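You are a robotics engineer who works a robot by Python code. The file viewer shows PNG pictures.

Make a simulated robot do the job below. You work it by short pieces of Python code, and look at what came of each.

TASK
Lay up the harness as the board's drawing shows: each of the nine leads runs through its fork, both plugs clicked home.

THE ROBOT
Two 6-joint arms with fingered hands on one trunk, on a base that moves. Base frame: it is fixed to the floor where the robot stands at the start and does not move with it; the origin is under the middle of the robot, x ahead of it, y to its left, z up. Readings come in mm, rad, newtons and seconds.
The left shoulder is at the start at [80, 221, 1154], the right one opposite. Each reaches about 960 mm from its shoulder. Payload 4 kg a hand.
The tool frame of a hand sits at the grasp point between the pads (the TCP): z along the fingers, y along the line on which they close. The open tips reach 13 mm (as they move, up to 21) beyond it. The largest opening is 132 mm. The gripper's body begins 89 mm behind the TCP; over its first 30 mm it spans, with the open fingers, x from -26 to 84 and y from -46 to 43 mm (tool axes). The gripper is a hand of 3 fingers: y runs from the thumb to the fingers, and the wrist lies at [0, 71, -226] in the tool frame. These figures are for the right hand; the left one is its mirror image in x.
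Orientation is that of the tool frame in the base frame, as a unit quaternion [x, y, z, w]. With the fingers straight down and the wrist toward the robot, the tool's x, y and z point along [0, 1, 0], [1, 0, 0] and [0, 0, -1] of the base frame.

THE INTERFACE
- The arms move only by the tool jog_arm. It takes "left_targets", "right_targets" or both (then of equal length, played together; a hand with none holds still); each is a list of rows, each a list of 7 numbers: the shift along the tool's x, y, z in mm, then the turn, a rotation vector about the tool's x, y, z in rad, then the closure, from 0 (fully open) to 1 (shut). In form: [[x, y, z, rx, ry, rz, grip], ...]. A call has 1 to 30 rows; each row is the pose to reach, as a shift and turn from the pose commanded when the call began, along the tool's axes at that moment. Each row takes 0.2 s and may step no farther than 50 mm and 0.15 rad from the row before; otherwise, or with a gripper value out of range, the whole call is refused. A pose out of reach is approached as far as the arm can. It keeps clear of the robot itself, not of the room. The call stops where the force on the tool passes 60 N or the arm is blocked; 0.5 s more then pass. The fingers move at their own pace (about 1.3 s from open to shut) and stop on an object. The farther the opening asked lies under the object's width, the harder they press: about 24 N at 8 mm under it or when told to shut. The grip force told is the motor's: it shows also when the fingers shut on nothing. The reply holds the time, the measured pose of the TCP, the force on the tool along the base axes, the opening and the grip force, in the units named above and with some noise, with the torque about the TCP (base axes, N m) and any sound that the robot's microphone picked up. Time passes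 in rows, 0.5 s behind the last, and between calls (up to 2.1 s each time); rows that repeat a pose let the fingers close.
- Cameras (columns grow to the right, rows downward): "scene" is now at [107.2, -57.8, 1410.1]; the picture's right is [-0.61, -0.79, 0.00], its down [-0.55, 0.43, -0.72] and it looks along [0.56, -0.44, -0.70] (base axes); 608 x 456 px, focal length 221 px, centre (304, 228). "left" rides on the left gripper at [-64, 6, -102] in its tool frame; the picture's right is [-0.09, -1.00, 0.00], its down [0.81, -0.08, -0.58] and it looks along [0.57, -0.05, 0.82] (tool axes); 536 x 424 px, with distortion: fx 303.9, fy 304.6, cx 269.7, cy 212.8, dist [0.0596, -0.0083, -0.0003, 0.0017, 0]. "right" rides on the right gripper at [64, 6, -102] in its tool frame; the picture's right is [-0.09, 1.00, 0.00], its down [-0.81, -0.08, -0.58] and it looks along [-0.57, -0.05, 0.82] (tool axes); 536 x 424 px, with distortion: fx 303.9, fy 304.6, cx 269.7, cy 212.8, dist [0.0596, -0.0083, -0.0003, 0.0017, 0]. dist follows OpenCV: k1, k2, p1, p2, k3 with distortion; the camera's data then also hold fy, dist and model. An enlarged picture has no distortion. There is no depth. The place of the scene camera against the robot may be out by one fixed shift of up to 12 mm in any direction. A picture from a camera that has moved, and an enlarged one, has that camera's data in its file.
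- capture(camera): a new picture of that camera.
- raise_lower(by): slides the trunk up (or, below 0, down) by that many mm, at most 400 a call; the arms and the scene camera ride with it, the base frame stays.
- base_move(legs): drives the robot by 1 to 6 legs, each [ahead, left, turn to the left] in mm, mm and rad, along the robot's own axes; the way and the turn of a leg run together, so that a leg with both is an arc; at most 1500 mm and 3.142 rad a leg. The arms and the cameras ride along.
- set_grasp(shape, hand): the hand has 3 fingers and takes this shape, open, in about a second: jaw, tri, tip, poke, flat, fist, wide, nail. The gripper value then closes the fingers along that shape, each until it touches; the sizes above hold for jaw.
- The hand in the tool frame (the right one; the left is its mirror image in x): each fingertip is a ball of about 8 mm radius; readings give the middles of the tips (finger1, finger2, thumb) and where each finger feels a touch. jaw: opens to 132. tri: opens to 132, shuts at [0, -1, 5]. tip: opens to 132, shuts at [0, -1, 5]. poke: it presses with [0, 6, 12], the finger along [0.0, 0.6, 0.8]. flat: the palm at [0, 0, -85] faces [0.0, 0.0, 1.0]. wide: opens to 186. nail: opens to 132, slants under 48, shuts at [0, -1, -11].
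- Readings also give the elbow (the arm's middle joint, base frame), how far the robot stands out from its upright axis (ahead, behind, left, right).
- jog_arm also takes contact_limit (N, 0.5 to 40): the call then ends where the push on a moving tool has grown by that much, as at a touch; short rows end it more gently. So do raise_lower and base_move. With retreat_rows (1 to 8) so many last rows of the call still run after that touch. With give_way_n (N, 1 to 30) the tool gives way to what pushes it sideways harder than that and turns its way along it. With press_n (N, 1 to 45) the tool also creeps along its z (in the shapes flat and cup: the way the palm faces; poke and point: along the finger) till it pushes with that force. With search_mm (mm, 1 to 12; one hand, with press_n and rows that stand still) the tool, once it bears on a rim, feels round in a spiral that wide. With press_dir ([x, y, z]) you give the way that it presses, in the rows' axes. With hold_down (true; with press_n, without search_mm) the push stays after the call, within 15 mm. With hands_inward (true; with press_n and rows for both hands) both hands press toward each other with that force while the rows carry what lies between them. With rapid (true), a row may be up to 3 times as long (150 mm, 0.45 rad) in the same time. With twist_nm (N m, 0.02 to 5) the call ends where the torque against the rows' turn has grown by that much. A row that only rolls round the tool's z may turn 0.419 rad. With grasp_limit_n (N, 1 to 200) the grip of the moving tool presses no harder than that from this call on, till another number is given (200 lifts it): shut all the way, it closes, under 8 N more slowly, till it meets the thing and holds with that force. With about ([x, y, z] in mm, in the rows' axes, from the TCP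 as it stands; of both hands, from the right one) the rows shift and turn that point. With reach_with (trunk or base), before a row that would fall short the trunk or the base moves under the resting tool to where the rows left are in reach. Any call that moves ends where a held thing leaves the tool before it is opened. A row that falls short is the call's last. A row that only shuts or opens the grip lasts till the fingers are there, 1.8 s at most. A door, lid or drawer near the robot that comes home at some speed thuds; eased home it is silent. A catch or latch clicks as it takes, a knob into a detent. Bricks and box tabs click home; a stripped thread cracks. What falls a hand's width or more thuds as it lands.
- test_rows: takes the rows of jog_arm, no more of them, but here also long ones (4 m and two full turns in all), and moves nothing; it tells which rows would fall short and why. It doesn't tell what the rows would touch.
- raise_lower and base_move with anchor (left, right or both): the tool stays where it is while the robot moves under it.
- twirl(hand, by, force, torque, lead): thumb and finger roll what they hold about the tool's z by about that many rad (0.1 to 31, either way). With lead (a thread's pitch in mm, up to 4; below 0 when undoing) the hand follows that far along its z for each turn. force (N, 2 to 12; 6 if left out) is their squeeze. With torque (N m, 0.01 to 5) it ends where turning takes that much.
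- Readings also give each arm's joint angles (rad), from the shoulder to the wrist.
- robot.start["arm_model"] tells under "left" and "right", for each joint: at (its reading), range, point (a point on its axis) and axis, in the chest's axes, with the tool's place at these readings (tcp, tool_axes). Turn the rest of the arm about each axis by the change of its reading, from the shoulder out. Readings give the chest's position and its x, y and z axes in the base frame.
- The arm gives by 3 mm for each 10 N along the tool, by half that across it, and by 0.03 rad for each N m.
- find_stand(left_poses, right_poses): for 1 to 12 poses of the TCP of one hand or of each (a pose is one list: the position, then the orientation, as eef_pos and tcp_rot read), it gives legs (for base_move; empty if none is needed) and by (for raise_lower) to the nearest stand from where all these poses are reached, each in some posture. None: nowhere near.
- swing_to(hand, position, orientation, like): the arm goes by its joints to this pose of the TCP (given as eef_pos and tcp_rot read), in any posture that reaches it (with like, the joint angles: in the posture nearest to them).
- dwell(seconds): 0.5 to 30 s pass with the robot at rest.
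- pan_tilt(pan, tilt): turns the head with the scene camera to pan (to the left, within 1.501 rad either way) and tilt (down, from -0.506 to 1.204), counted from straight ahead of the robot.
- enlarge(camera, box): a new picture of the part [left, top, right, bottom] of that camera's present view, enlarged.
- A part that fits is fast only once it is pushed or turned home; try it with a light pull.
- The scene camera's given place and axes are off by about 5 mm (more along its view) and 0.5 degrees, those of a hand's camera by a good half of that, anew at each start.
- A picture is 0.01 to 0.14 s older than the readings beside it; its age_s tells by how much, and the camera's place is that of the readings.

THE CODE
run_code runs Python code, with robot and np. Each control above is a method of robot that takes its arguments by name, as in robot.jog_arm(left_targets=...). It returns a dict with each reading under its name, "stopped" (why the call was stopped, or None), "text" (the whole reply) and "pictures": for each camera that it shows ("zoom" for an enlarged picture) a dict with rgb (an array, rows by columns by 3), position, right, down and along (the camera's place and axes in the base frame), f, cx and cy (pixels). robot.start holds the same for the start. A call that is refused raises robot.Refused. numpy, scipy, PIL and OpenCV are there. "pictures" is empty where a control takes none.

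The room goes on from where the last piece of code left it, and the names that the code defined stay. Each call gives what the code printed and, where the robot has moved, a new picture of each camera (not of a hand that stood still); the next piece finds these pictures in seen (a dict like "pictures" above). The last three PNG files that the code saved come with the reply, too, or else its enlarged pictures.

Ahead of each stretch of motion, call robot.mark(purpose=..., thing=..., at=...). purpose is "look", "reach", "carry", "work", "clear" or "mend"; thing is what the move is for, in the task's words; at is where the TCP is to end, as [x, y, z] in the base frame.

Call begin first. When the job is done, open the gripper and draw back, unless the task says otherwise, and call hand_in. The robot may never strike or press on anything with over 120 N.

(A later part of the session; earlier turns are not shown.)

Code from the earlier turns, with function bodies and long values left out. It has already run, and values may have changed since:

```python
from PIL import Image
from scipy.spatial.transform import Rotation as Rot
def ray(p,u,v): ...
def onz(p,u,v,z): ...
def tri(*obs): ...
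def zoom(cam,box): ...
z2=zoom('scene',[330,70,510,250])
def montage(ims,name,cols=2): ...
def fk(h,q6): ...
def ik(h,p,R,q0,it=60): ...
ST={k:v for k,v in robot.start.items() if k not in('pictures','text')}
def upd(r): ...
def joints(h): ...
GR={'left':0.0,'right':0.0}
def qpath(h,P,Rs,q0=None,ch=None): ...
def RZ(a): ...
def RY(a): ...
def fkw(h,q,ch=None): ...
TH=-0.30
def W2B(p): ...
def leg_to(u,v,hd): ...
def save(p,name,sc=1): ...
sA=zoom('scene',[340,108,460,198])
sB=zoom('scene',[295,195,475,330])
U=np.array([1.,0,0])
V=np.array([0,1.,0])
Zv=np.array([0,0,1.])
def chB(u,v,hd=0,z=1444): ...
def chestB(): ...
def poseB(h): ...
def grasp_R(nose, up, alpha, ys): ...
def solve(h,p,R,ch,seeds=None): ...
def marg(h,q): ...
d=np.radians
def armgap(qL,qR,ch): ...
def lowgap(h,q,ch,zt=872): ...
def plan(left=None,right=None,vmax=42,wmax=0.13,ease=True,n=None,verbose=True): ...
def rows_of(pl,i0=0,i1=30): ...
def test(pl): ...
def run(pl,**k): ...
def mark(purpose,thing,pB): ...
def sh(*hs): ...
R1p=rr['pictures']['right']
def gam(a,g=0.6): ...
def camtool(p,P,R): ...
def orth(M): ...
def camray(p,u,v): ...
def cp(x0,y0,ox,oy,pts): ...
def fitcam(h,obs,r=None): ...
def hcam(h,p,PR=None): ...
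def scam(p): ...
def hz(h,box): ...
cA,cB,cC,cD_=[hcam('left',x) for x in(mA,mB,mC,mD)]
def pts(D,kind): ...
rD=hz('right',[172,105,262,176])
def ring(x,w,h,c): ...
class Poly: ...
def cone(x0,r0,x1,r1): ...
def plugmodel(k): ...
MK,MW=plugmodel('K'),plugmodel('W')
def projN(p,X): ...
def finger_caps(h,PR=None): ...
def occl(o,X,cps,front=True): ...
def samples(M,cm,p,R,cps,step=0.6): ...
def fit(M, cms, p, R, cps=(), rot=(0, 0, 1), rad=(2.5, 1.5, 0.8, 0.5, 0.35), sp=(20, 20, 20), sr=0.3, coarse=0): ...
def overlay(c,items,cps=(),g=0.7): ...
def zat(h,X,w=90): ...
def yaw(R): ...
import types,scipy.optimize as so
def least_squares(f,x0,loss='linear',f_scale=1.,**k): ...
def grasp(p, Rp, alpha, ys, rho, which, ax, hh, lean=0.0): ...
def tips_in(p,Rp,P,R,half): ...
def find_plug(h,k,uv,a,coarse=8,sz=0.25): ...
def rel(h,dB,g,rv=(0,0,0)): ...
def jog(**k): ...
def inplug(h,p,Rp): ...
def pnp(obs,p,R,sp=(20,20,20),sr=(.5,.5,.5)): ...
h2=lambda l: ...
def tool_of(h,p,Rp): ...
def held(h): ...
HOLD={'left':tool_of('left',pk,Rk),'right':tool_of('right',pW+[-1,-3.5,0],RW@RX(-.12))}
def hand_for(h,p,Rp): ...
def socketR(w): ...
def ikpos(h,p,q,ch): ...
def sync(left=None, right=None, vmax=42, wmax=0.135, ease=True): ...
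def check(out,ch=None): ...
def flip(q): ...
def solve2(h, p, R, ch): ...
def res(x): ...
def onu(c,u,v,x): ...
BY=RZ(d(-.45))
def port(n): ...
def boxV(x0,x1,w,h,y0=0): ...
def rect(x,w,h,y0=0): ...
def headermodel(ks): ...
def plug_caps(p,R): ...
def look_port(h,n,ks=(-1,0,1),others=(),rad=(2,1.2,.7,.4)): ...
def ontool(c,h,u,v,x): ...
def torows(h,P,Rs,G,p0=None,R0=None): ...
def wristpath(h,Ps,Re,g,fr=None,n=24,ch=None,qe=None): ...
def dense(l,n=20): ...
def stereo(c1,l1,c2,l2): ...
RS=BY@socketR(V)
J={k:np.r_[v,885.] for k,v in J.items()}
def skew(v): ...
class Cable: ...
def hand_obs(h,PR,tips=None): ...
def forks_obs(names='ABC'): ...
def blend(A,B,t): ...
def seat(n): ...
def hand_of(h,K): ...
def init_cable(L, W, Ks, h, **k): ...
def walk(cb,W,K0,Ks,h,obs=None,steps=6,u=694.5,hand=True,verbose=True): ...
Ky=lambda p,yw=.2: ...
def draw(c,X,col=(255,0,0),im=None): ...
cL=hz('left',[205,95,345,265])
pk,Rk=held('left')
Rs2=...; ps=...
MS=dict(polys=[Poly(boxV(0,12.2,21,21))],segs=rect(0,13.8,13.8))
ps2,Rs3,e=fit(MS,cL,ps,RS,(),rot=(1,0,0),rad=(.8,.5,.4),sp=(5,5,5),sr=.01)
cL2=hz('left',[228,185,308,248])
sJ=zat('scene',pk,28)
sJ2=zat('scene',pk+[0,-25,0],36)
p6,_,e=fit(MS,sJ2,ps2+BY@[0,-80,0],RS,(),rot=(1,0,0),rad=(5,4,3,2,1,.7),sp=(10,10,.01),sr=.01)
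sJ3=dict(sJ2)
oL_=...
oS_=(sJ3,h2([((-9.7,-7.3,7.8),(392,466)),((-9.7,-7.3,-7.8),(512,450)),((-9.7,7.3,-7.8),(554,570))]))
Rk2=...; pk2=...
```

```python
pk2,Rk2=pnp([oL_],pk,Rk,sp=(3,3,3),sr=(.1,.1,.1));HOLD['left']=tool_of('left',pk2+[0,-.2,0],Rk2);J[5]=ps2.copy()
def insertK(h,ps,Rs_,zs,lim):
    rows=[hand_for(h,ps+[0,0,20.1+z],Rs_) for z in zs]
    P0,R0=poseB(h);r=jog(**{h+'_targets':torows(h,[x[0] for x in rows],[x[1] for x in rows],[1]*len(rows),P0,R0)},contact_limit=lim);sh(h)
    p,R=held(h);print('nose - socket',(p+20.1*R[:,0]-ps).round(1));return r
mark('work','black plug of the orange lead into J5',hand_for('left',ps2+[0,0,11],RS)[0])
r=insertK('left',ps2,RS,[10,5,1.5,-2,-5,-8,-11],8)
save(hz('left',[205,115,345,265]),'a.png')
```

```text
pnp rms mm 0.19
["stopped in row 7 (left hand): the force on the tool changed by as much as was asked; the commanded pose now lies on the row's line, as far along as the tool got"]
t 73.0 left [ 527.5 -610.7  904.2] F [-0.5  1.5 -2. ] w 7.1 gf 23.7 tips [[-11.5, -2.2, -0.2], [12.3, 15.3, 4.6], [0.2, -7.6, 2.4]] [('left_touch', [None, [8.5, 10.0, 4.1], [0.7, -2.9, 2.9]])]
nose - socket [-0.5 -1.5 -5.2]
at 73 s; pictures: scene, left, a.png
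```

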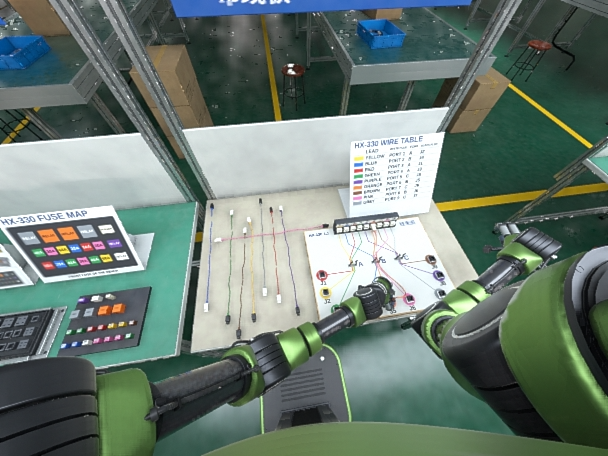

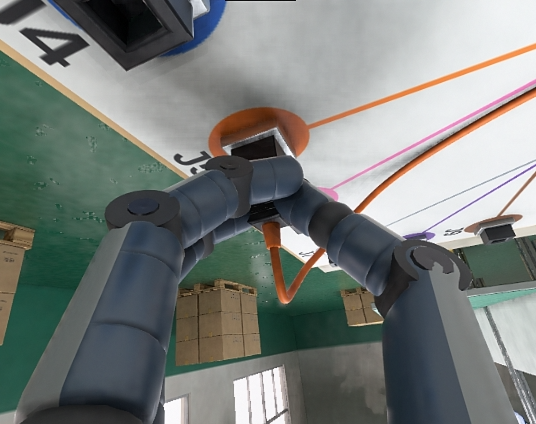

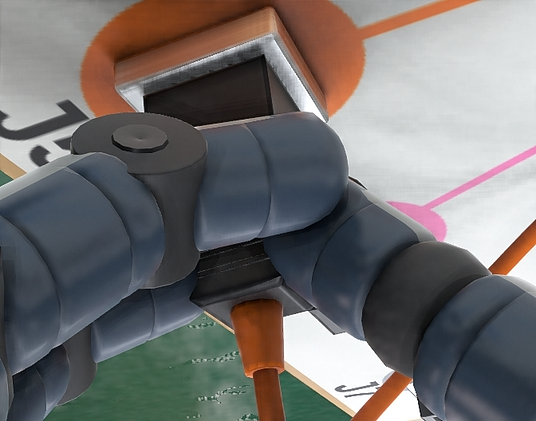

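```python
P0=poseB('left')[0]
r=jog(left_targets=[rel('left',[0,.3,-x],1) for x in(2.5,5,7.5,9.5,11.5)],contact_limit=22);sh('left');print(poseB('left')[0]-P0)
montage([hz('left',[205,115,345,265])['rgb'],zat('scene',J[5]+[0,0,15],30)['rgb']],'a.png')
```

```text
['heard: snap']
t 74.4 left [ 527.1 -609.   900.9] F [-0.8  4.2 13.7] w 7.4 gf 24.2 tips [[-11.5, -2.2, -0.2], [12.3, 15.3, 4.6], [0.2, -7.6, 2.4]] [('left_touch', [None, [9.0, 10.6, 4.2], [1.2, -3.2, 2.3]])]
[-0.407  1.654 -3.3  ]
at 74 s; pictures: scene, left, a.png
```

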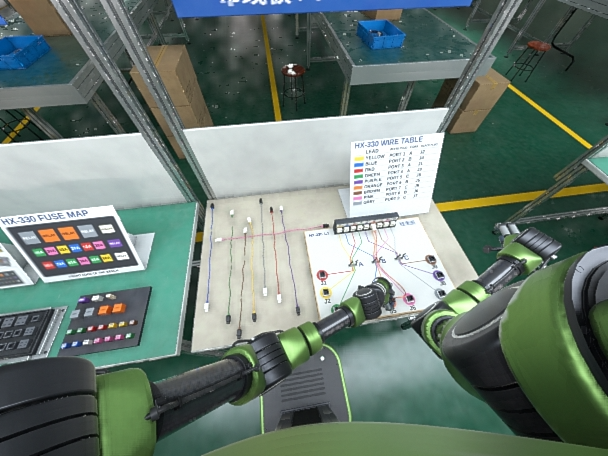

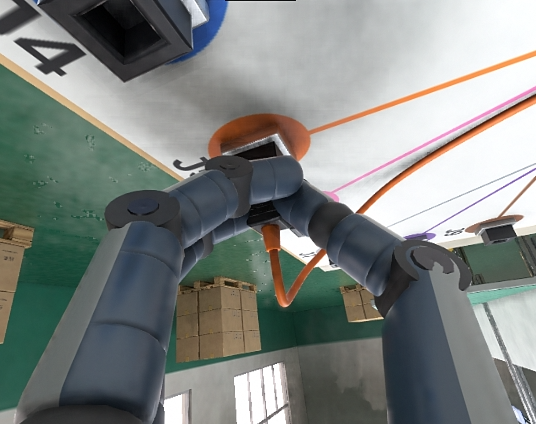

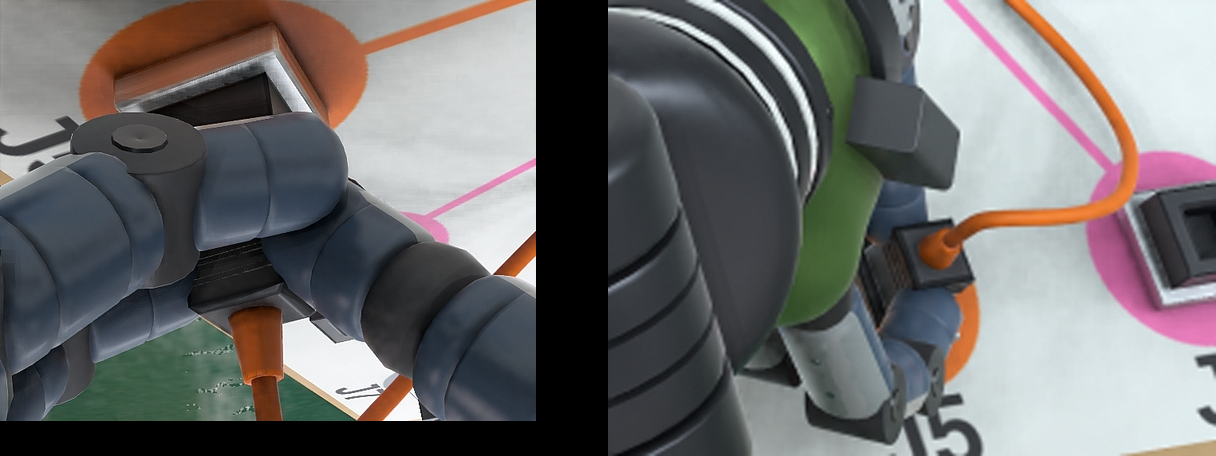

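```python
P0=poseB('left')[0]
mark('work','black plug of the orange lead, light pull',P0+[0,0,2])
r=jog(left_targets=[rel('left',[0,.6,x],1) for x in(4,7.5,9.5,9.5)]);sh('left');print(poseB('left')[0]-P0)
PLUG={'brownW':(952,-53,0),'brownK':(504,-23,np.pi),'greenW':(1070,11,0),'greenK':(561,18,np.pi),'yellowW':(1009,-73,.25),'yellowK':(555,-80,np.pi),'greyK':(1122.7,-136.4,0),'greyW':(647,-128,np.pi),
 'redK':(1057.4,-186.8,0),'redW':(609,-184,np.pi),'purpleW':(1057,-237.8,0),'purpleK':(549.2,-252.4,np.pi),'blueK':(1130,113,0),'blueW':(620,102,np.pi),'pinkW':(917,68,np.pi/2),'pinkK':(919,-439,-np.pi/2)}
def lying(n): u,v,a_=PLUG[n];return np.array([u,v,858.]),RZ(a_)
def pair(gl,gr,chs):
    for c_ in chs:
        ql,el=solve2('left',*gl,c_);qr,er=solve2('right',*gr,c_)
        print(c_[0],'hd %.1f'%np.arctan2(c_[1][1,0],c_[1][0,0]),'L',ql.round(2),'%.2f%s'%(marg('left',ql),' ERR' if el>2e-3 else ''),'R',qr.round(2),'%.2f%s'%(marg('right',qr),' ERR' if er>2e-3 else ''),'gap %.0f low %.0f'%(armgap(ql,qr,c_),min(lowgap('left',ql,c_,850),lowgap('right',qr,c_,850))))
gl=grasp(*lying('brownW'),3,-1,13,'front',-2.7,2);gr=grasp(*lying('brownK'),48,1,22,'rear',-5,2.5)
pair(gl,gr,[chB(u,v,0,z) for u,z in((240,1444),(260,1540)) for v in(-150,-50,50,150)])
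```

```text
[]
t 75.4 left [ 528.6 -607.6  901.7] F [-1.3 -1.3 -2.8] w 7.2 gf 24.2 tips [[-11.5, -2.2, -0.2], [12.3, 15.3, 4.6], [0.2, -7.6, 2.4]] [('left_touch', [None, [8.6, 9.9, 3.8], [0.8, -2.8, 3.1]])]
[1.454 1.392 0.8  ]
[ 240. -150. 1444.] hd 0.0 L [-0.31  0.95  0.21 -0.75 -1.28 -1.2 ] -0.24 ERR R [-0.7   0.17  1.38  0.81 -1.49  2.89] 0.11 gap 38 low 18
[ 240.  -50. 1444.] hd 0.0 L [-0.45  0.8   0.58 -0.68 -1.5  -1.24] 0.13 ERR R [-0.5   0.02  1.57  0.81 -1.66  2.78] 0.23 gap 26 low 18
[ 240.   50. 1444.] hd 0.0 L [-0.58  0.83  0.57 -0.63 -1.59 -1.15] 0.12 ERR R [-0.24 -0.08  1.67  0.78 -1.85  2.6 ] 0.16 gap 52 low 18
[ 240.  150. 1444.] hd 0.0 L [-0.69  1.03  0.2  -0.62 -1.45 -0.94] -0.25 ERR R [ 0.05 -0.11  1.7   0.7  -2.01  2.37] 0.00 ERR gap 79 low 17
[ 260. -150. 1540.] hd 0.0 L [-0.32  0.68  0.52 -0.71 -1.3  -1.24] 0.07 ERR R [-0.73  0.21  1.04  0.85 -1.26  2.68] 0.32 gap 50 low 18
[ 260.  -50. 1540.] hd 0.0 L [-0.47  0.67  0.58 -0.67 -1.4  -1.15] 0.13 ERR R [-0.52  0.03  1.26  0.81 -1.44  2.58] 0.42 gap 59 low 18
[ 260.   50. 1540.] hd 0.0 L [-0.59  0.73  0.55 -0.61 -1.49 -1.08] 0.10 ERR R [-0.26 -0.07  1.38  0.75 -1.63  2.41] 0.38 gap 79 low 18
[ 260.  150. 1540.] hd 0.0 L [-0.7   0.91  0.21 -0.63 -1.29 -0.85] -0.24 ERR R [ 0.05 -0.1   1.41  0.63 -1.82  2.18] 0.19 gap 89 low 18
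at 75 s; pictures: scene
```

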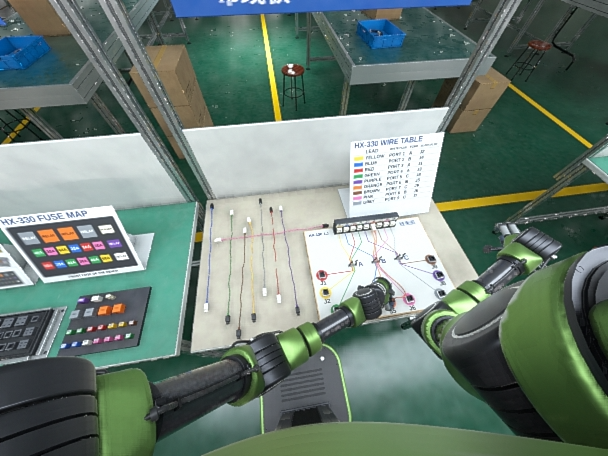

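```python
c=scam(robot.capture(camera='scene')['pictures']['scene']);cz=scam(zoom('scene',[230,320,390,440]));save(cz,'a.png',1.5)
for z in(200,280,350): print(z,[onz(c,*e,z).round(0) for e in[(262,375),(345,365),(305,347),(305,408)]])
print(ST['stands out'])
Rc0=hcam('right',R1p,(np.array([555.6,-289.4,934.4]),grasp_R(-U,Zv,0,1)))
for e in[(232,240),(288,238),(222,400),(300,400),(205,245),(315,238)]:
    o,dd=ray(Rc0,*e);print(e,[ (o+dd*(x-o[0])/dd[0]).round(0) for x in(140,200,260)])
```

```text
200 [array([359.,   8., 200.]), array([ 331., -491.,  200.]), array([ 464., -267.,  200.]), array([ 168., -219.,  200.])]
280 [array([358.,  -5., 280.]), array([ 332., -478.,  280.]), array([ 458., -266.,  280.]), array([ 177., -221.,  280.])]
350 [array([358., -16., 350.]), array([ 332., -468.,  350.]), array([ 453., -265.,  350.]), array([ 185., -222.,  350.])]
[449.0, 290.0, 309.0, 802.0]
(232, 240) [array([ 140., -154.,  457.]), array([ 200., -171.,  529.]), array([ 260., -188.,  602.])]
(288, 238) [array([ 140., -292.,  464.]), array([ 200., -292.,  536.]), array([ 260., -292.,  608.])]
(222, 400) [array([ 140., -177.,  821.]), array([ 200., -191.,  848.]), array([ 260., -206.,  875.])]
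(300, 400) [array([ 140., -291.,  825.]), array([ 200., -292.,  852.]), array([ 260., -292.,  878.])]
(205, 245) [array([140., -88., 468.]), array([ 200., -113.,  539.]), array([ 260., -139.,  611.])]
(315, 238) [array([ 140., -357.,  471.]), array([ 200., -349.,  542.]), array([ 260., -341.,  613.])]
at 75 s; pictures: a.png
```

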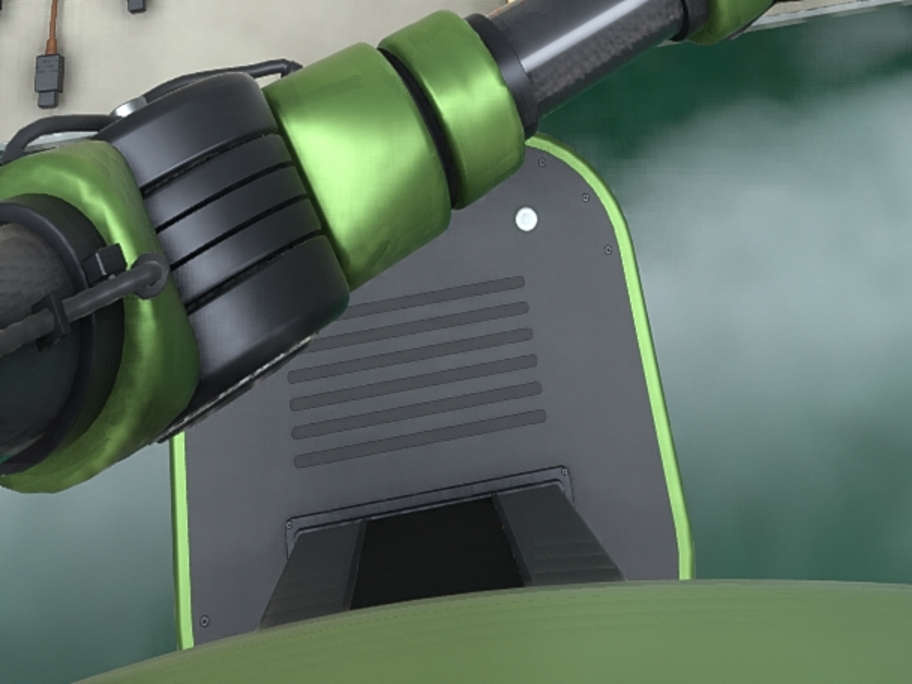

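```python
print('bench corners',[onz(c,*e,850).round(0) for e in[(191,352),(479,287),(433,182),(205,196)]])
LEGS=np.array([[497,137],[502,253],[497,-1005]])
def basegap(u,v,hd):
    L=(LEGS-[u,v])@RZ(hd)[:2,:2];q=np.abs(L-[-35,0])-[255-80,240-80]
    g=(np.linalg.norm(np.maximum(q,0),axis=1)+np.minimum(q.max(1),0)-80-25).min()
    col=472-max((np.array([u,v])+RZ(hd)[:2,:2]@x)[0] for x in([-55,135],[-55,-135]))
    return min(g,col-40)
def evalstand(x,tasks,seeds=None):
    c_=chB(x[0],x[1],x[2],x[3]);m=9;g=999;Q=[]
    for i,t in enumerate(tasks):
        qq={}
        for h,(p,R) in t.items():
            if seeds is not None: q,e=ik(h,c_[1].T@(p-c_[0]),c_[1].T@R,seeds[i][h],25)
            else: q,e=solve(h,p,R,c_)
            qq[h]=q;m=min(m,marg(h,q)-3*e,(abs(q[4])-.1));g=min(g,lowgap(h,q,c_,850)+40)
        if len(qq)==2: g=min(g,armgap(qq['left'],qq['right'],c_))
        Q.append(qq)
    return m,g,Q
def beststand(tasks,x0,near=None,fixz=False,hdw=.1):
    near=np.array(x0 if near is None else near,float);Q0=evalstand(x0,tasks)[2];sc=np.array([60,100,.2,60])
    def cost(y):
        x=np.array(x0)+y*sc
        if fixz: x[3]=near[3]
        m,g,_=evalstand(x,tasks,Q0)
        return -min(m,.35)*3+max(0,50-g)/40+max(0,40-basegap(*x[:3]))/20+np.hypot(*(x-near)[:2])/1500+hdw*abs(x[2]-near[2])+abs(x[3]-near[3])/600+max(0,x[3]-1570)/20+max(0,1330-x[3])/20
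    s=so.minimize(cost,np.zeros(4),method='Nelder-Mead',options=dict(initial_simplex=np.r_[np.zeros((1,4)),np.eye(4)],maxfev=250,xatol=.03,fatol=.005));x=np.array(x0)+s.x*sc
    if fixz: x[3]=near[3]
    m,g,Q=evalstand(x,tasks,Q0);print('stand',x.round(2),'marg %.2f gap %.0f basegap %.0f'%(m,g,basegap(*x[:3])));
    for qq in Q: print('   ',{h:q.round(2).tolist() for h,q in qq.items()})
    return x
def here(): c_,C=chestB();return np.array([c_[0],c_[1],np.arctan2(C[1,0],C[0,0]),c_[2]])
up=lambda g,z:(g[0]+[0,0,z],g[1])
gl=grasp(*lying('brownW'),5,-1,13,'front',-2.7,2);gr=grasp(*lying('brownK'),48,1,22,'rear',-5,2.5)
pickT=[dict(left=gl,right=gr),dict(left=up(gl,80),right=up(gr,80))]
x1=beststand(pickT,[340,-160,0,1500],here());x1b=beststand(pickT,[360,-160,0,1540],here(),True)
def via(g,L,K): 
    R=K[1]@L[1].T;return K[0]+R@(g[0]-L[0]),R@g[1]
KJ=lambda n,w,z=11:(J[n]+[0,0,z],BY@socketR(w))
placeT=[dict(left=via(gl,lying('brownW'),seat(7)),right=via(gr,lying('brownK'),(np.array([560,-800,1050.]),socketR(-U)))),dict(right=via(gr,lying('brownK'),KJ(9,-U))),dict(right=via(gr,lying('brownK'),(np.array([500,-790,1000.]),socketR(-U))))]
x2=beststand(placeT,[240,-620,0,1500],x1b);x2=beststand(placeT,[240,-620,0,1540],x1b,True)
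```

```text
bench corners [array([465., 156., 850.]), array([  522., -1021.,   850.]), array([ 1123., -1113.,   850.]), array([1222.,  166.,  850.])]
stand [ 292.37 -156.24    0.12 1569.98] marg -0.29 gap 50 basegap 40
    {'left': [-0.45, 0.6, 0.6, -0.74, -1.24, -1.18], 'right': [-0.7, 0.11, 1.07, 0.88, -1.15, 2.69]}
    {'left': [-0.45, 0.86, 0.23, -0.78, -1.23, -1.11], 'right': [-0.69, 0.02, 1.43, 0.81, -1.33, 2.9]}
stand [ 258.55  -90.68   -0.42 1539.1 ] marg 0.30 gap -34 basegap 40
    {'left': [0.03, 0.5, 0.75, -0.74, -1.38, -1.18], 'right': [-0.94, 0.41, 0.75, 0.83, -1.35, 2.48]}
    {'left': [0.03, 0.42, 1.13, -0.72, -1.6, -1.38], 'right': [-0.94, 0.29, 1.17, 0.81, -1.56, 2.7]}
stand [ 274.49 -621.18   -0.14 1569.95] marg 0.15 gap 128 basegap 127
    {'left': [-0.54, 0.53, 0.74, -0.67, -1.56, -0.99], 'right': [0.08, -0.89, 2.28, 1.18, -0.91, 0.91]}
    {'right': [0.28, -0.43, 1.62, 1.3, -1.02, 0.61]}
    {'right': [-1.51, -1.0, 2.13, -1.47, -0.59, -2.14]}
stand [ 230.82 -636.09    0.05 1539.1 ] marg -0.01 gap 123 basegap 141
    {'left': [-0.64, 0.7, 0.56, -0.68, -1.5, -1.05], 'right': [0.24, -0.92, 2.37, 1.12, -0.91, 1.01]}
    {'right': [0.46, -0.47, 1.74, 1.25, -1.04, 0.71]}
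    {'right': [-1.59, -1.04, 2.23, -1.33, -0.85, -2.17]}
at 75 s; pictures: none, as the robot has not moved
```

```python
def solveb(h,p,R,ch,br):
    q,e=solve2(h,p,R,ch);return (flip(q) if br>0 else q),e
def evalstand(x,tasks,seeds=None,br=None):
    c_=chB(x[0],x[1],x[2],x[3]);m=9;g=999;Q=[]
    for i,t in enumerate(tasks):
        qq={}
        for h,(p,R) in t.items():
            if seeds is not None: q,e=ik(h,c_[1].T@(p-c_[0]),c_[1].T@R,seeds[i][h],25)
            else: q,e=solveb(h,p,R,c_,br[h]);q[2]=max(q[2],.7)
            qq[h]=q;m=min(m,marg(h,q)-3*e,(abs(q[4])-.1));g=min(g,lowgap(h,q,c_,850)+45)
        if len(qq)==2: g=min(g,armgap(qq['left'],qq['right'],c_))
        Q.append(qq)
    return m,g,Q
def beststand(tasks,x0,near=None,br=(-1,-1),fixz=False,hdw=.15):
    near=np.array(x0 if near is None else near,float);Q0=evalstand(x0,tasks,None,dict(left=br[0],right=br[1]))[2];sc=np.array([40,80,.15,-50])
    def cost(y):
        x=np.array(x0)+y*sc
        if fixz: x[3]=near[3]
        m,g,_=evalstand(x,tasks,Q0)
        return -min(m,.3)*3+max(0,50-g)/40+max(0,40-basegap(*x[:3]))/20+np.hypot(*(x-near)[:2])/1500+hdw*abs(x[2]-near[2])+abs(x[3]-near[3])/800+max(0,x[3]-1570)/20+max(0,1330-x[3])/20
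    s=so.minimize(cost,np.zeros(4),method='Nelder-Mead',options=dict(initial_simplex=np.r_[np.zeros((1,4)),np.eye(4)],maxfev=300,xatol=.03,fatol=.003));x=np.array(x0)+s.x*sc
    if fixz: x[3]=near[3]
    m,g,Q=evalstand(x,tasks,Q0);print('stand',x.round(2),'marg %.2f gap %.0f basegap %.0f'%(m,g,basegap(*x[:3])));
    for qq in Q: print('   ',{h:q.round(2).tolist() for h,q in qq.items()})
    return x
def slant(deg,yw=0): return RZ(yw)@RZ(np.pi)@RY(d(deg))   # nose toward the robot, pitched down by deg
x1=beststand(pickT,[350,-200,0,1480],here(),(-1,1));x1b=beststand(pickT,[380,-200,0,1540],here(),(-1,1),True)
LK=lying('brownK');LW=lying('brownW')
for w_ in(-U,-V):
    placeT=[dict(left=via(gl,LW,seat(7)),right=via(gr,LK,(np.array([520,-770,1020.]),slant(35)))),dict(right=via(gr,LK,(np.array([470,-785,930.]),slant(45)))),dict(right=via(gr,LK,KJ(9,w_)))]
    x2=beststand(placeT,[280,-560,0,1500],x1,(-1,1),True)
```

```text
stand [ 384.78 -183.83    0.11 1569.98] marg 0.30 gap -33 basegap 41
    {'left': [-0.45, 0.44, 0.75, -0.75, -1.3, -1.18], 'right': [-0.95, 0.02, 1.18, -2.26, 0.99, -0.27]}
    {'left': [-0.45, 0.34, 1.16, -0.72, -1.53, -1.38], 'right': [-0.95, -0.06, 1.52, -2.36, 1.16, -0.05]}
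stand [ 258.81  -90.84   -0.42 1539.1 ] marg 0.30 gap -34 basegap 40
    {'left': [0.03, 0.5, 0.75, -0.74, -1.38, -1.18], 'right': [-0.94, 0.4, 0.75, -2.31, 1.35, -0.66]}
    {'left': [0.03, 0.42, 1.13, -0.72, -1.6, -1.38], 'right': [-0.94, 0.29, 1.17, -2.34, 1.56, -0.44]}
stand [ 296.51 -595.84   -0.15 1569.98] marg 0.30 gap 89 basegap 141
    {'left': [-0.59, 0.52, 0.76, -0.65, -1.61, -0.94], 'right': [-0.11, -0.48, 2.27, -2.49, 1.71, -1.03]}
    {'right': [0.05, -0.71, 2.11, -2.45, 1.37, -1.51]}
    {'right': [0.45, -0.44, 1.62, -1.89, 1.18, -2.59]}
stand [ 243.92 -580.9    -0.15 1569.98] marg -0.16 gap 89 basegap 176
    {'left': [-0.55, 0.68, 0.51, -0.65, -1.5, -0.92], 'right': [-0.06, -0.33, 2.16, -2.48, 1.78, -1.04]}
    {'right': [0.08, -0.57, 2.05, -2.46, 1.45, -1.47]}
    {'right': [0.34, 0.63, 0.29, -2.76, 2.01, 2.73]}
at 75 s; pictures: none, as the robot has not moved
```

```python
def caps(h,q,ch):
    x,R,P=fkw(h,q,ch);s=1 if h=='right' else -1
    T_=lambda *v:x+R@np.array(v,float)
    return [(P[1],P[2],58),(P[2],P[3],62),(P[3],P[4],44),(P[4],P[5],52),(P[5],T_(0,0,-115),46),(T_(64*s,6,-102),T_(64*s,6,-120),22),(T_(0,0,-100),T_(0,0,-45),36),(T_(0,0,-45),T_(0,0,-5),22)]
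sBb=scam(sB);print('sign foot',onz(sBb,395/2,62/2,853).round(0),onz(sBb,970/2,37/2,853).round(0))
sAb=scam(sA);print('sign top',tri((sAb,121/1.5,93/1.5),(scam(z2),102,35)))
for col in('brown','yellow','purple','green'):
    g2=grasp(*lying(col+'K'),48,1,22,'rear',-5,2.5)
    for ys in(-1,1):
        g1=grasp(*lying(col+'W'),7,ys,13,'front',-2.7,2);print(col,ys,end=' ')
        beststand([dict(left=g1,right=g2)],[380,-200,0,1480],None,(-1,1),hdw=.05)
```

```text
sign foot [ 966. -578.  853.] [ 923. -989.  853.]
sign top (array([1103.075, -562.01 , 1192.063]), [1.0, 1.0])
brown -1 stand [ 400.83 -195.24    0.23 1569.86] marg 0.30 gap 29 basegap 40
    {'left': [-0.55, 0.44, 0.75, -0.78, -1.27, -1.16], 'right': [-0.94, -0.03, 1.24, -2.27, 0.92, -0.19]}
brown 1 stand [ 349.39 -202.37    0.22 1542.1 ] marg 0.30 gap 50 basegap 54
    {'left': [-0.25, 0.49, 0.75, 0.78, -1.07, 1.46], 'right': [-0.82, 0.02, 1.27, -2.3, 1.07, -0.21]}
yellow -1 stand [ 431.61 -177.3    -0.   1562.34] marg 0.30 gap 50 basegap 49
    {'left': [-0.4, 0.45, 0.75, -0.7, -1.48, -0.94], 'right': [-0.91, -0.07, 1.3, -2.27, 1.13, -0.35]}
yellow 1 stand [ 377.54 -197.05    0.25 1480.23] marg 0.49 gap 50 basegap 41
    {'left': [-0.35, 0.5, 0.94, 0.64, -1.01, 1.88], 'right': [-0.64, -0.15, 1.64, -2.34, 1.31, -0.16]}
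purple -1 stand [ 411.84 -202.9    -0.16 1479.98] marg 0.30 gap 67 basegap 53
    {'left': [-0.41, 0.61, 0.75, -0.71, -1.55, -1.1], 'right': [-0.6, -0.26, 1.74, -2.34, 1.62, -0.49]}
purple 1 stand [ 380.5  -200.02   -0.05 1479.89] marg 0.34 gap 67 basegap 78
    {'left': [-0.28, 0.58, 0.79, 0.67, -0.97, 1.82], 'right': [-0.45, -0.26, 1.73, -2.35, 1.65, -0.51]}
green -1 stand [ 419.03 -160.19   -0.15 1568.54] marg 0.30 gap 50 basegap 41
    {'left': [-0.06, 0.44, 0.75, -0.79, -1.19, -1.24], 'right': [-1.09, 0.26, 0.88, -2.23, 1.04, -0.42]}
green 1 stand [ 376.51 -177.95    0.03 1480.08] marg 0.30 gap 50 basegap 46
    {'left': [0.03, 0.61, 0.75, 0.75, -1.21, 1.47], 'right': [-0.91, 0.16, 1.29, -2.34, 1.24, -0.15]}
at 75 s; pictures: none, as the robot has not moved
```

```python
gW=lambda L,ys,lean=-5,al=6,hh=4.1: grasp(*L,al,ys,13,'front',-2.7,hh,lean)
gK=lambda L,ys,al=48: grasp(*L,al,ys,22,'rear',-5,2.8)
LW,LK=lying('brownW'),lying('brownK');gl=gW(LW,1);gr=gK(LK,1)
for half in(20,13.8): print(tips_in(*LW,*gl,half).tolist(),tips_in(*LK,*gr,half).tolist())
hl=(gl[0]+[-25,0,70],gl[1]);hr=(gr[0]+[25,-15,55],gr[1])
x1=beststand([dict(left=gl,right=gr),dict(left=hl,right=hr)],[350,-200,0.15,1539],here(),(-1,1),True,hdw=.5)
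def predrive(x,p,R):
    # a pose wanted at stand x, as the same posture at the present stand
    c1,C1=chB(*x);c0,C0=chestB();C0=RZ(np.arctan2(C0[1,0],C0[0,0]));c1=np.r_[c1[:2],c0[2]];M=C0@C1.T;return c0+M@(p-c1),M@R
print(predrive(x1,*hl)[0],predrive(x1,*hr)[0])
```

```text
[[-24.7, 16.1, 2.7], [-1.4, 21.3, 5.6], [-4.0, -21.3, 2.6]] [[-3.2, 21.3, 4.0], [11.7, 12.3, 20.6], [-6.8, -21.3, 1.6]]
[[-23.3, 10.1, 2.3], [-0.0, 15.2, 5.2], [-5.4, -15.2, 3.0]] [[-4.8, 15.5, 2.3], [10.1, 6.5, 18.8], [-5.2, -15.5, 3.3]]
stand [ 244.37 -103.52   -0.27 1539.1 ] marg 0.30 gap 38 basegap 40
    {'left': [0.1, 0.51, 0.75, 0.65, -1.0, 1.64], 'right': [-0.84, 0.36, 0.82, -2.3, 1.34, -0.62]}
    {'left': [0.09, 0.36, 1.21, 0.57, -1.24, 1.84], 'right': [-0.78, 0.33, 1.05, -2.33, 1.5, -0.51]}
[875.65   -6.479 935.863] [500.316 -91.428 923.084]
at 75 s; pictures: none, as the robot has not moved
```

```python
PL_,RL_=poseB('left');c1=chB(*x1)
tl=predrive(x1,hl[0]+[0,0,15],hl[1]);tr_=predrive(x1,hr[0]+[0,0,15],hr[1]);ch=chestB()
ql=solveb('left',*tl,ch,-1)[0];qr=solveb('right',*tr_,ch,1)[0];print(ql,qr)
zl=-RL_[:,2]
GR['left']=.8
pl=sync(left=wristpath('left',[PL_+zl*45,PL_+[40,110,130],[680,-330,1060],[800,-140,1020],tl[0]],tl[1],[.8,.8,.8,.8,.8],fr=[0,.12,.45,.8,1],qe=ql,n=40),
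        right=wristpath('right',[[655,-985,1090],[680,-830,1100],[660,-560,1090],[560,-260,1030],tr_[0]],tr_[1],.8,fr=[.08,.3,.58,.85,1],qe=qr,n=40),vmax=47,wmax=.142);test(pl)
GR['left']=1
```

```text
[ 0.088  0.352  1.262  0.561 -1.279  1.865] [-0.779  0.311  1.117 -2.339  1.543 -0.472]
left rows 36 ikerr 0.000 marg 0.27 dq 0.19 low 76 qend [ 0.09  0.35  1.26  0.56 -1.28  1.86]
right rows 36 ikerr 0.000 marg 0.41 dq 0.17 low 80 qend [-0.78  0.31  1.12 -2.34  1.54 -0.47]
armgap 31 at 35
dist [459. 439. 407. 367. 330. 289. 254. 227. 212. 212. 224. 241. 260. 282. 309. 338. 365. 383.]
right hand would fall short: row 9, 10, 11, 12, 13, 14, 15, 16, 17, 18, 19, 20, 21, 22, 23, 24, 25, 26, 27, 28, 29, 30 (row 9: the arm would meet the robot's body; short by 33.0 mm and 0.105 rad; no clear posture reaches the last pose from here; it does with the base -100.0 mm ahead and 0.0 to the left and the trunk moved by -150.0; with reach_with the robot looks for a place from which the rows are in reach)
at 75 s; pictures: scene
```

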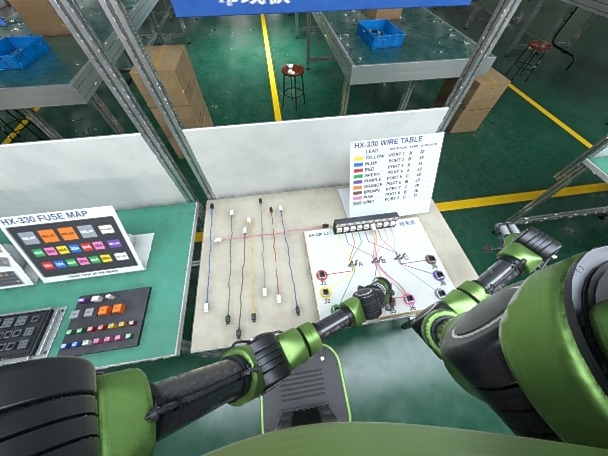

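```python
GR['left']=.8
pl=sync(left=wristpath('left',[PL_+zl*45,PL_+[40,110,130],[680,-300,1060],[800,-90,1030],tl[0]+[0,0,25],tl[0]],tl[1],.8,fr=[0,.12,.45,.78,.95,1],qe=ql,n=42),
        right=wristpath('right',[[650,-1008,1092],[650,-1000,1095],[690,-860,1100],[660,-560,1090],[570,-260,1020],tr_[0]],tr_[1],.8,fr=[.08,.25,.45,.66,.87,1],qe=qr,n=42),vmax=48,wmax=.142)
GR['left']=1
def part(pl,i0,i1=None): return {h:tuple(a[i0:i1] for a in v) for h,v in pl.items()}
n1=16;p1=part(pl,0,n1);print(p1['left'][0][-1],p1['right'][0][-1]);test(p1)
kw=rows_of(p1);kw['left_targets']=[[0,0,0,0,0,0,.8]]+kw['left_targets'];kw['right_targets']=[[0,0,0,0,0,0,.8]]+kw['right_targets']
```

```text
left rows 37 ikerr 0.000 marg 0.27 dq 0.17 low 76 qend [ 0.09  0.35  1.26  0.56 -1.28  1.86]
right rows 37 ikerr 0.000 marg 0.41 dq 0.16 low 80 qend [-0.78  0.31  1.12 -2.34  1.54 -0.47]
armgap 31 at 36
dist [461. 468. 495. 536. 555. 562. 551. 529. 497. 465. 442. 427. 415. 404. 389. 379. 377. 381. 385.]
[ 783.297 -114.235 1036.596] [ 667.332 -611.784 1092.731]
right hand would fall short: row 15, 16 (row 15: the arm would meet the robot's body; short by 20.0 mm and 0.052 rad; no clear posture reaches the last pose from here; it does with the base 100.0 mm ahead and 0.0 to the left; it does with the tool turned by [0.087, 0.105, 0.227] rad about the base axes; with reach_with the robot looks for a place from which the rows are in reach)
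at 75 s; pictures: scene
```

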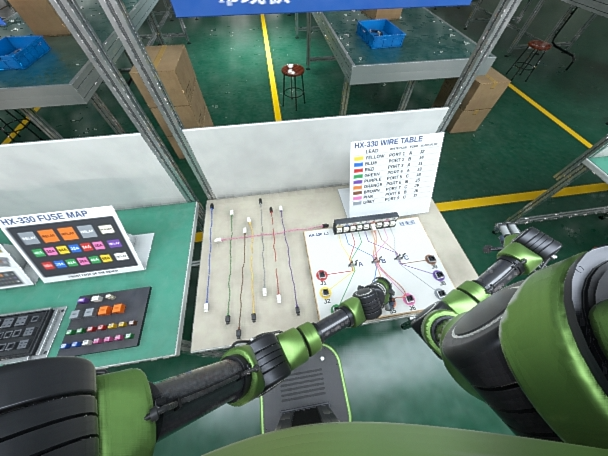

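```python
Q=qpath('right',*pl['right'][:2],ch=ch)[0];print([ (fkw('right',q,ch)[2][2]).round(0).tolist() for q in Q[12:18]],Q[14].round(2))
GR['left']=.8
pl=sync(left=wristpath('left',[PL_+zl*45,PL_+[40,110,130],[680,-300,1060],[800,-90,1030],tl[0]+[0,0,25],tl[0]],tl[1],.8,fr=[0,.12,.45,.78,.95,1],qe=ql,n=42),
        right=wristpath('right',[[660,-1008,1092],[700,-985,1095],[800,-850,1090],[810,-570,1070],[640,-270,1020],tr_[0]],tr_[1],.8,fr=[.08,.25,.45,.66,.87,1],qe=qr,n=42),vmax=48,wmax=.142)
GR['left']=1
n1=15;p1=part(pl,0,n1);print(p1['left'][0][-1],p1['right'][0][-1]);test(p1);test(pl)
```

```text
[[270.0, -387.0, 1171.0], [252.0, -367.0, 1178.0], [236.0, -349.0, 1186.0], [219.0, -337.0, 1194.0], [204.0, -330.0, 1201.0], [190.0, -328.0, 1207.0]] [ 0.91 -0.46  1.99 -1.44  0.39 -0.64]
left rows 36 ikerr 0.000 marg 0.27 dq 0.17 low 76 qend [ 0.09  0.35  1.26  0.56 -1.28  1.86]
right rows 36 ikerr 0.000 marg 0.46 dq 0.15 low 80 qend [-0.78  0.31  1.12 -2.34  1.54 -0.47]
armgap 31 at 35
dist [462. 471. 492. 526. 552. 564. 555. 531. 495. 448. 404. 377. 364. 352. 346. 352. 367. 382.]
[ 760.444 -152.777 1044.56 ] [ 808.555 -680.341 1079.46 ]
every row is in reach
every row is in reach
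at 75 s; pictures: scene
```

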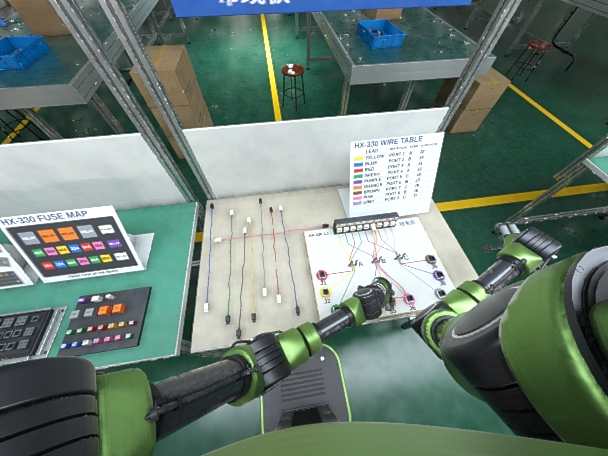

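```python
def bodygap(h,q):
    P=fk(h,q)[2];g=999
    for p,r_ in((P[2],65),(P[4],55),((P[1]+P[2])/2,55)):
        g=min(g,np.linalg.norm(np.maximum(np.abs(p[:2]-[-170,0])-[120,140],0))-r_)
    return g
_marg=marg
def marg(h,q): return min(_marg(h,q),bodygap(h,q)/150+.05)
def run(pl,first=None,**k):
    N=len(next(iter(pl.values()))[0]);nc=(N+(30 if first else 29))//30;b_=np.linspace(0,N,nc+1).round().astype(int)
    for i0,i1 in zip(b_[:-1],b_[1:]):
        kw=rows_of(pl,i0,i1)
        if first and i0==0:
            for h in pl: kw[h+'_targets']=[[0,0,0,0,0,0,first.get(h,GR[h])]]+kw[h+'_targets']
        r=jog(**kw,**k)
        if r['stopped']: break
    return r
def drive(x,**k):
    r=upd(robot.base_move(legs=[leg_to(x[0],x[1],x[2]+TH)],**k));print('drive',r['stopped'],here().round(2));return r
def toHere(x): return x
mark('clear','black plug of the orange lead',pl['left'][0][8])
kw=rows_of(pl,0,18);kw['left_targets']=[[0,0,0,0,0,0,.8]]+kw['left_targets'];kw['right_targets']=[[0,0,0,0,0,0,.8]]+kw['right_targets']
r=jog(**kw)
if not r['stopped']:
    mark('reach','plugs of the brown lead',hl[0]);r=jog(**rows_of(pl,18,48))
if not r['stopped']: r=drive(x1)
sh();print(joints('left'),joints('right'))
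pW,RW,i1=find_plug('left','W',PLUG['brownW'][:2],0);pK,RK,i2=find_plug('right','K',PLUG['brownK'][:2],np.pi)
montage([i1,i2,zat('scene',[650,-620,890],110)['rgb']],'a.png',3)
```

```text
[]
[]
drive None [ 248.16  -98.04   -0.28 1539.1 ]
t 88.0 left [917.8 -55.6 947. ] F [-0.6  0.9 -0.7] w 26.8 gf 0.0 tips [[-13.2, 21.6, 4.8], [11.5, 20.4, 5.3], [0.2, -21.8, 4.3]] []
t 88.0 right [534.4 -36.5 936.5] F [-0.1  0.2  0.2] w 26.5 gf 0.1 tips [[11.6, 21.0, 5.1], [-11.8, 21.4, 5.4], [0.2, -21.9, 4.7]] []
[ 0.082  0.34   1.278  0.564 -1.278  1.869] [-0.777  0.298  1.134 -2.342  1.545 -0.471]
left W [949.3 -52.1 858. ] yaw -1.5 res 0.07
right K [500.6 -23.  858. ] yaw 175.7 res 0.06
at 88 s; pictures: scene, right, left, a.png
```

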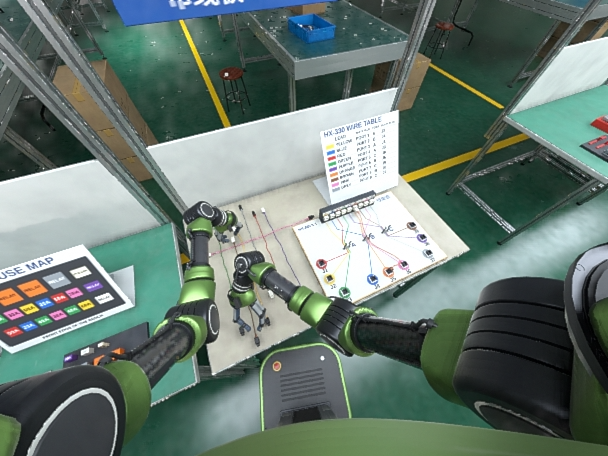

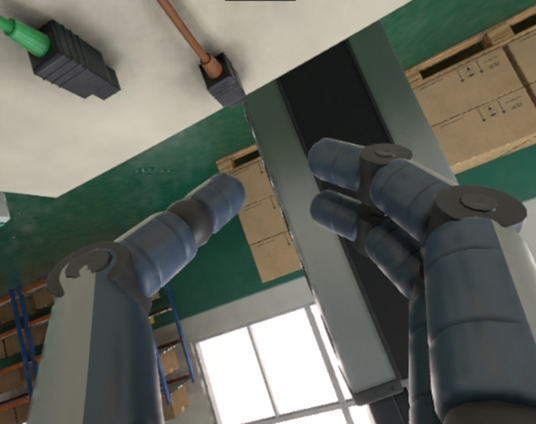

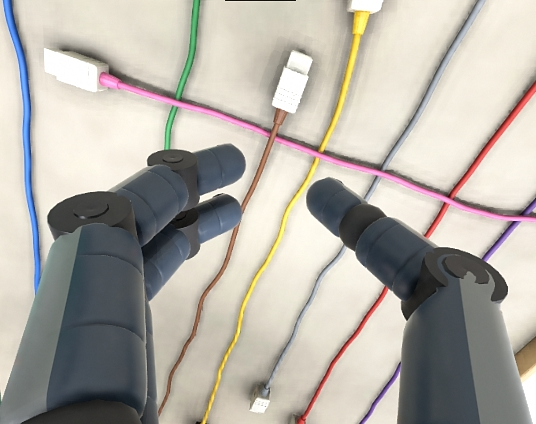

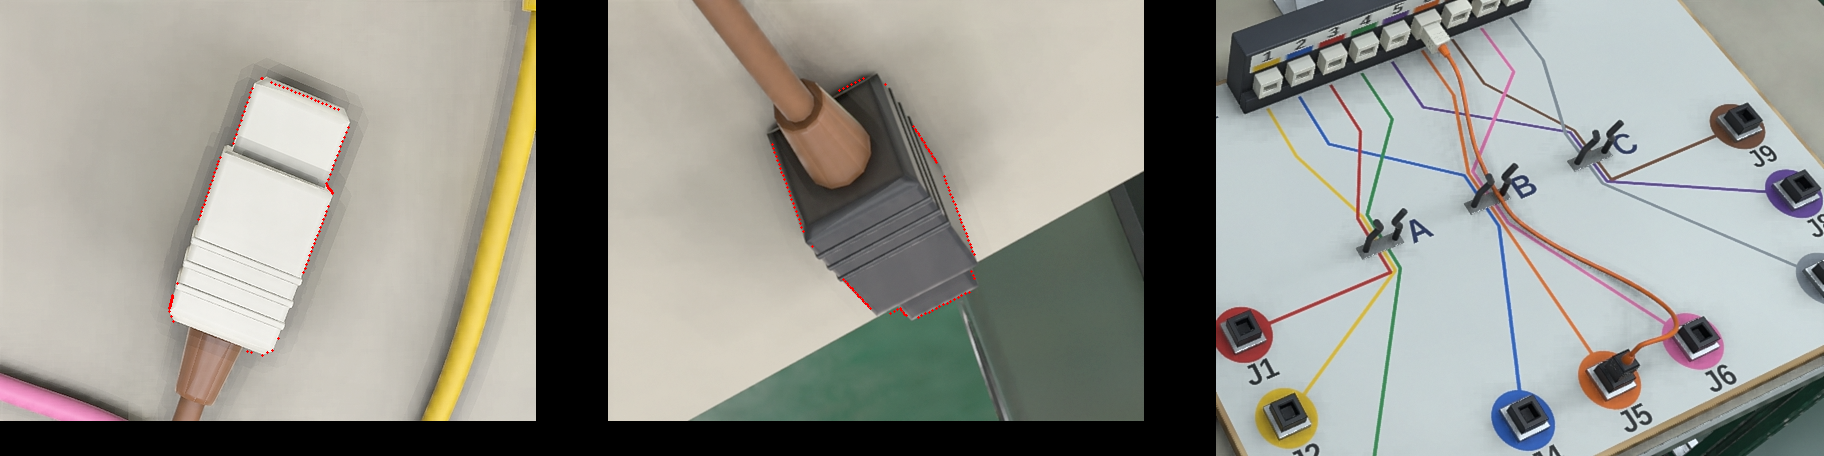

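```python
gl=gW((pW,RW),1);gr=gK((pK,RK),1)
pl=plan(left=[(gl[0]+[-6,0,38],gl[1],.82),(gl[0]+[0,0,13],gl[1],.82)],right=[(gr[0]+[8,-2,36],gr[1],.82),(gr[0]+[0,0,13],gr[1],.82)],vmax=28);test(pl)
mark('reach','plugs of the brown lead',gl[0])
r=run(pl);sh()
pW,RW,i1=find_plug('left','W',pW,d(yaw(RW)),3,sz=.6);pK,RK,i2=find_plug('right','K',pK,d(yaw(RK)),3,sz=.6)
montage([i1,i2],'a.png')
```

```text
left rows 5 ikerr 0.000 marg 0.42 dq 0.11 low 75 qend [ 0.09  0.47  0.87  0.63 -1.07  1.67]
right rows 5 ikerr 0.000 marg 0.49 dq 0.06 low 13 qend [-0.82  0.27  1.   -2.31  1.35 -0.51]
armgap 34
every row is in reach
[]
t 89.6 left [939.1 -54.6 880.7] F [-0.1  0.5 -0.6] w 24.1 gf 0.0 tips [[-12.6, 19.0, 4.5], [12.3, 19.2, 5.8], [0.0, -20.1, 3.1]] []
t 89.6 right [505.7 -23.7 882. ] F [-0.1  0.5 -0.2] w 22.5 gf 0.2 tips [[11.2, 20.5, 5.9], [-12.1, 20.6, 5.6], [0.5, -20.2, 3.5]] []
left W [948.7 -52.3 857.9] yaw -1.5 res 0.09
right K [495.4 -20.8 855.5] yaw 173.4 res 0.07
at 90 s; pictures: scene, right, left, a.png
```

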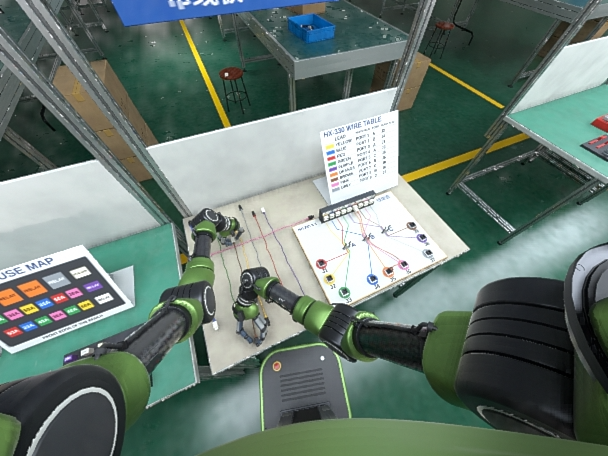

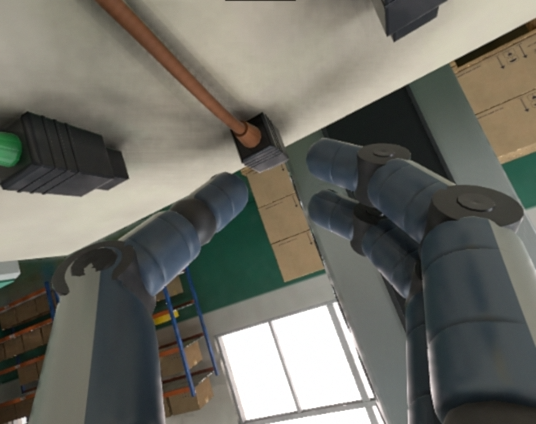

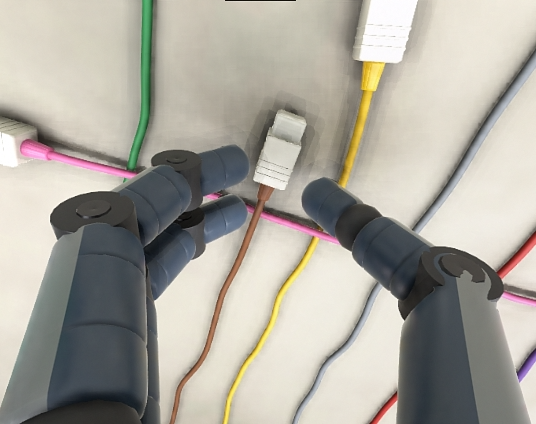

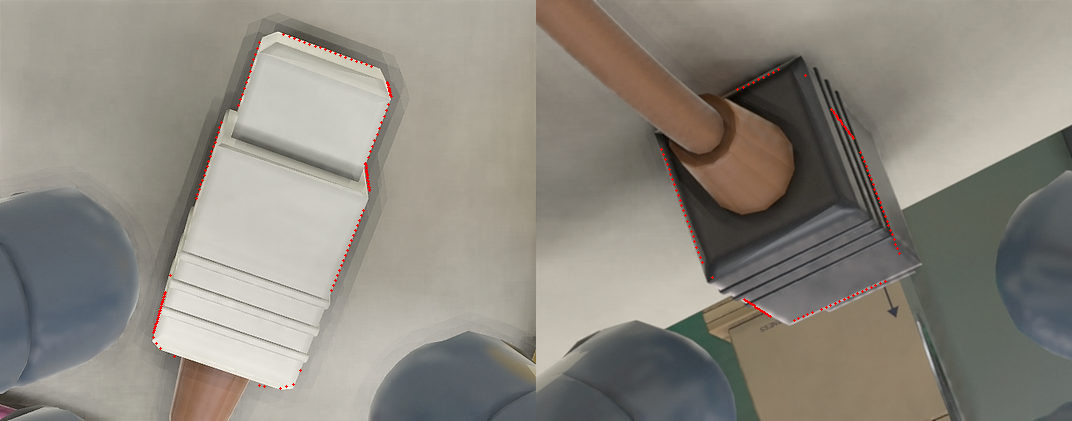

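```python
def plugmodel(k):
    nw,nh=(10.5,10.6) if k=='K' else(12.8,8.6)
    return dict(polys=[Poly(ring(11,15,16,.9)+ring(-9.6,15,16,.9)+ring(-11,12.6,13.6,.6)),Poly(ring(11,nw,nh,.6)+ring(19.3,nw,nh,.6)+ring(20.1,nw-1.4,nh-1.4,.4)),Poly(cone(-11,4.6,-21.2,3.3)+cone(-21.2,3.3,-40,3.3),False)],segs=[],skip=lambda X:(X[:,0]<0.8)&(X[:,0]>-7.5))
MK,MW=plugmodel('K'),plugmodel('W')
c=zat('right',[500,-23,858],120);p_=np.array([500.6,-23,858]);R_=RZ(d(175.7))
p,R,e=fit(MK,c,p_,R_,finger_caps('right'),rad=(.8,.6,.4),sp=(1.5,1.5,.7),sr=.02);print(p.round(1),yaw(R),e)
Image.fromarray(np.concatenate([overlay(c,[(MK,p_,R_)]),overlay(c,[(MK,p,R)])],1)).save('a.png')
```

```text
[498.7 -22.5 857.4] 176.7481140666699 0.10138223558997611
at 90 s; pictures: a.png
```

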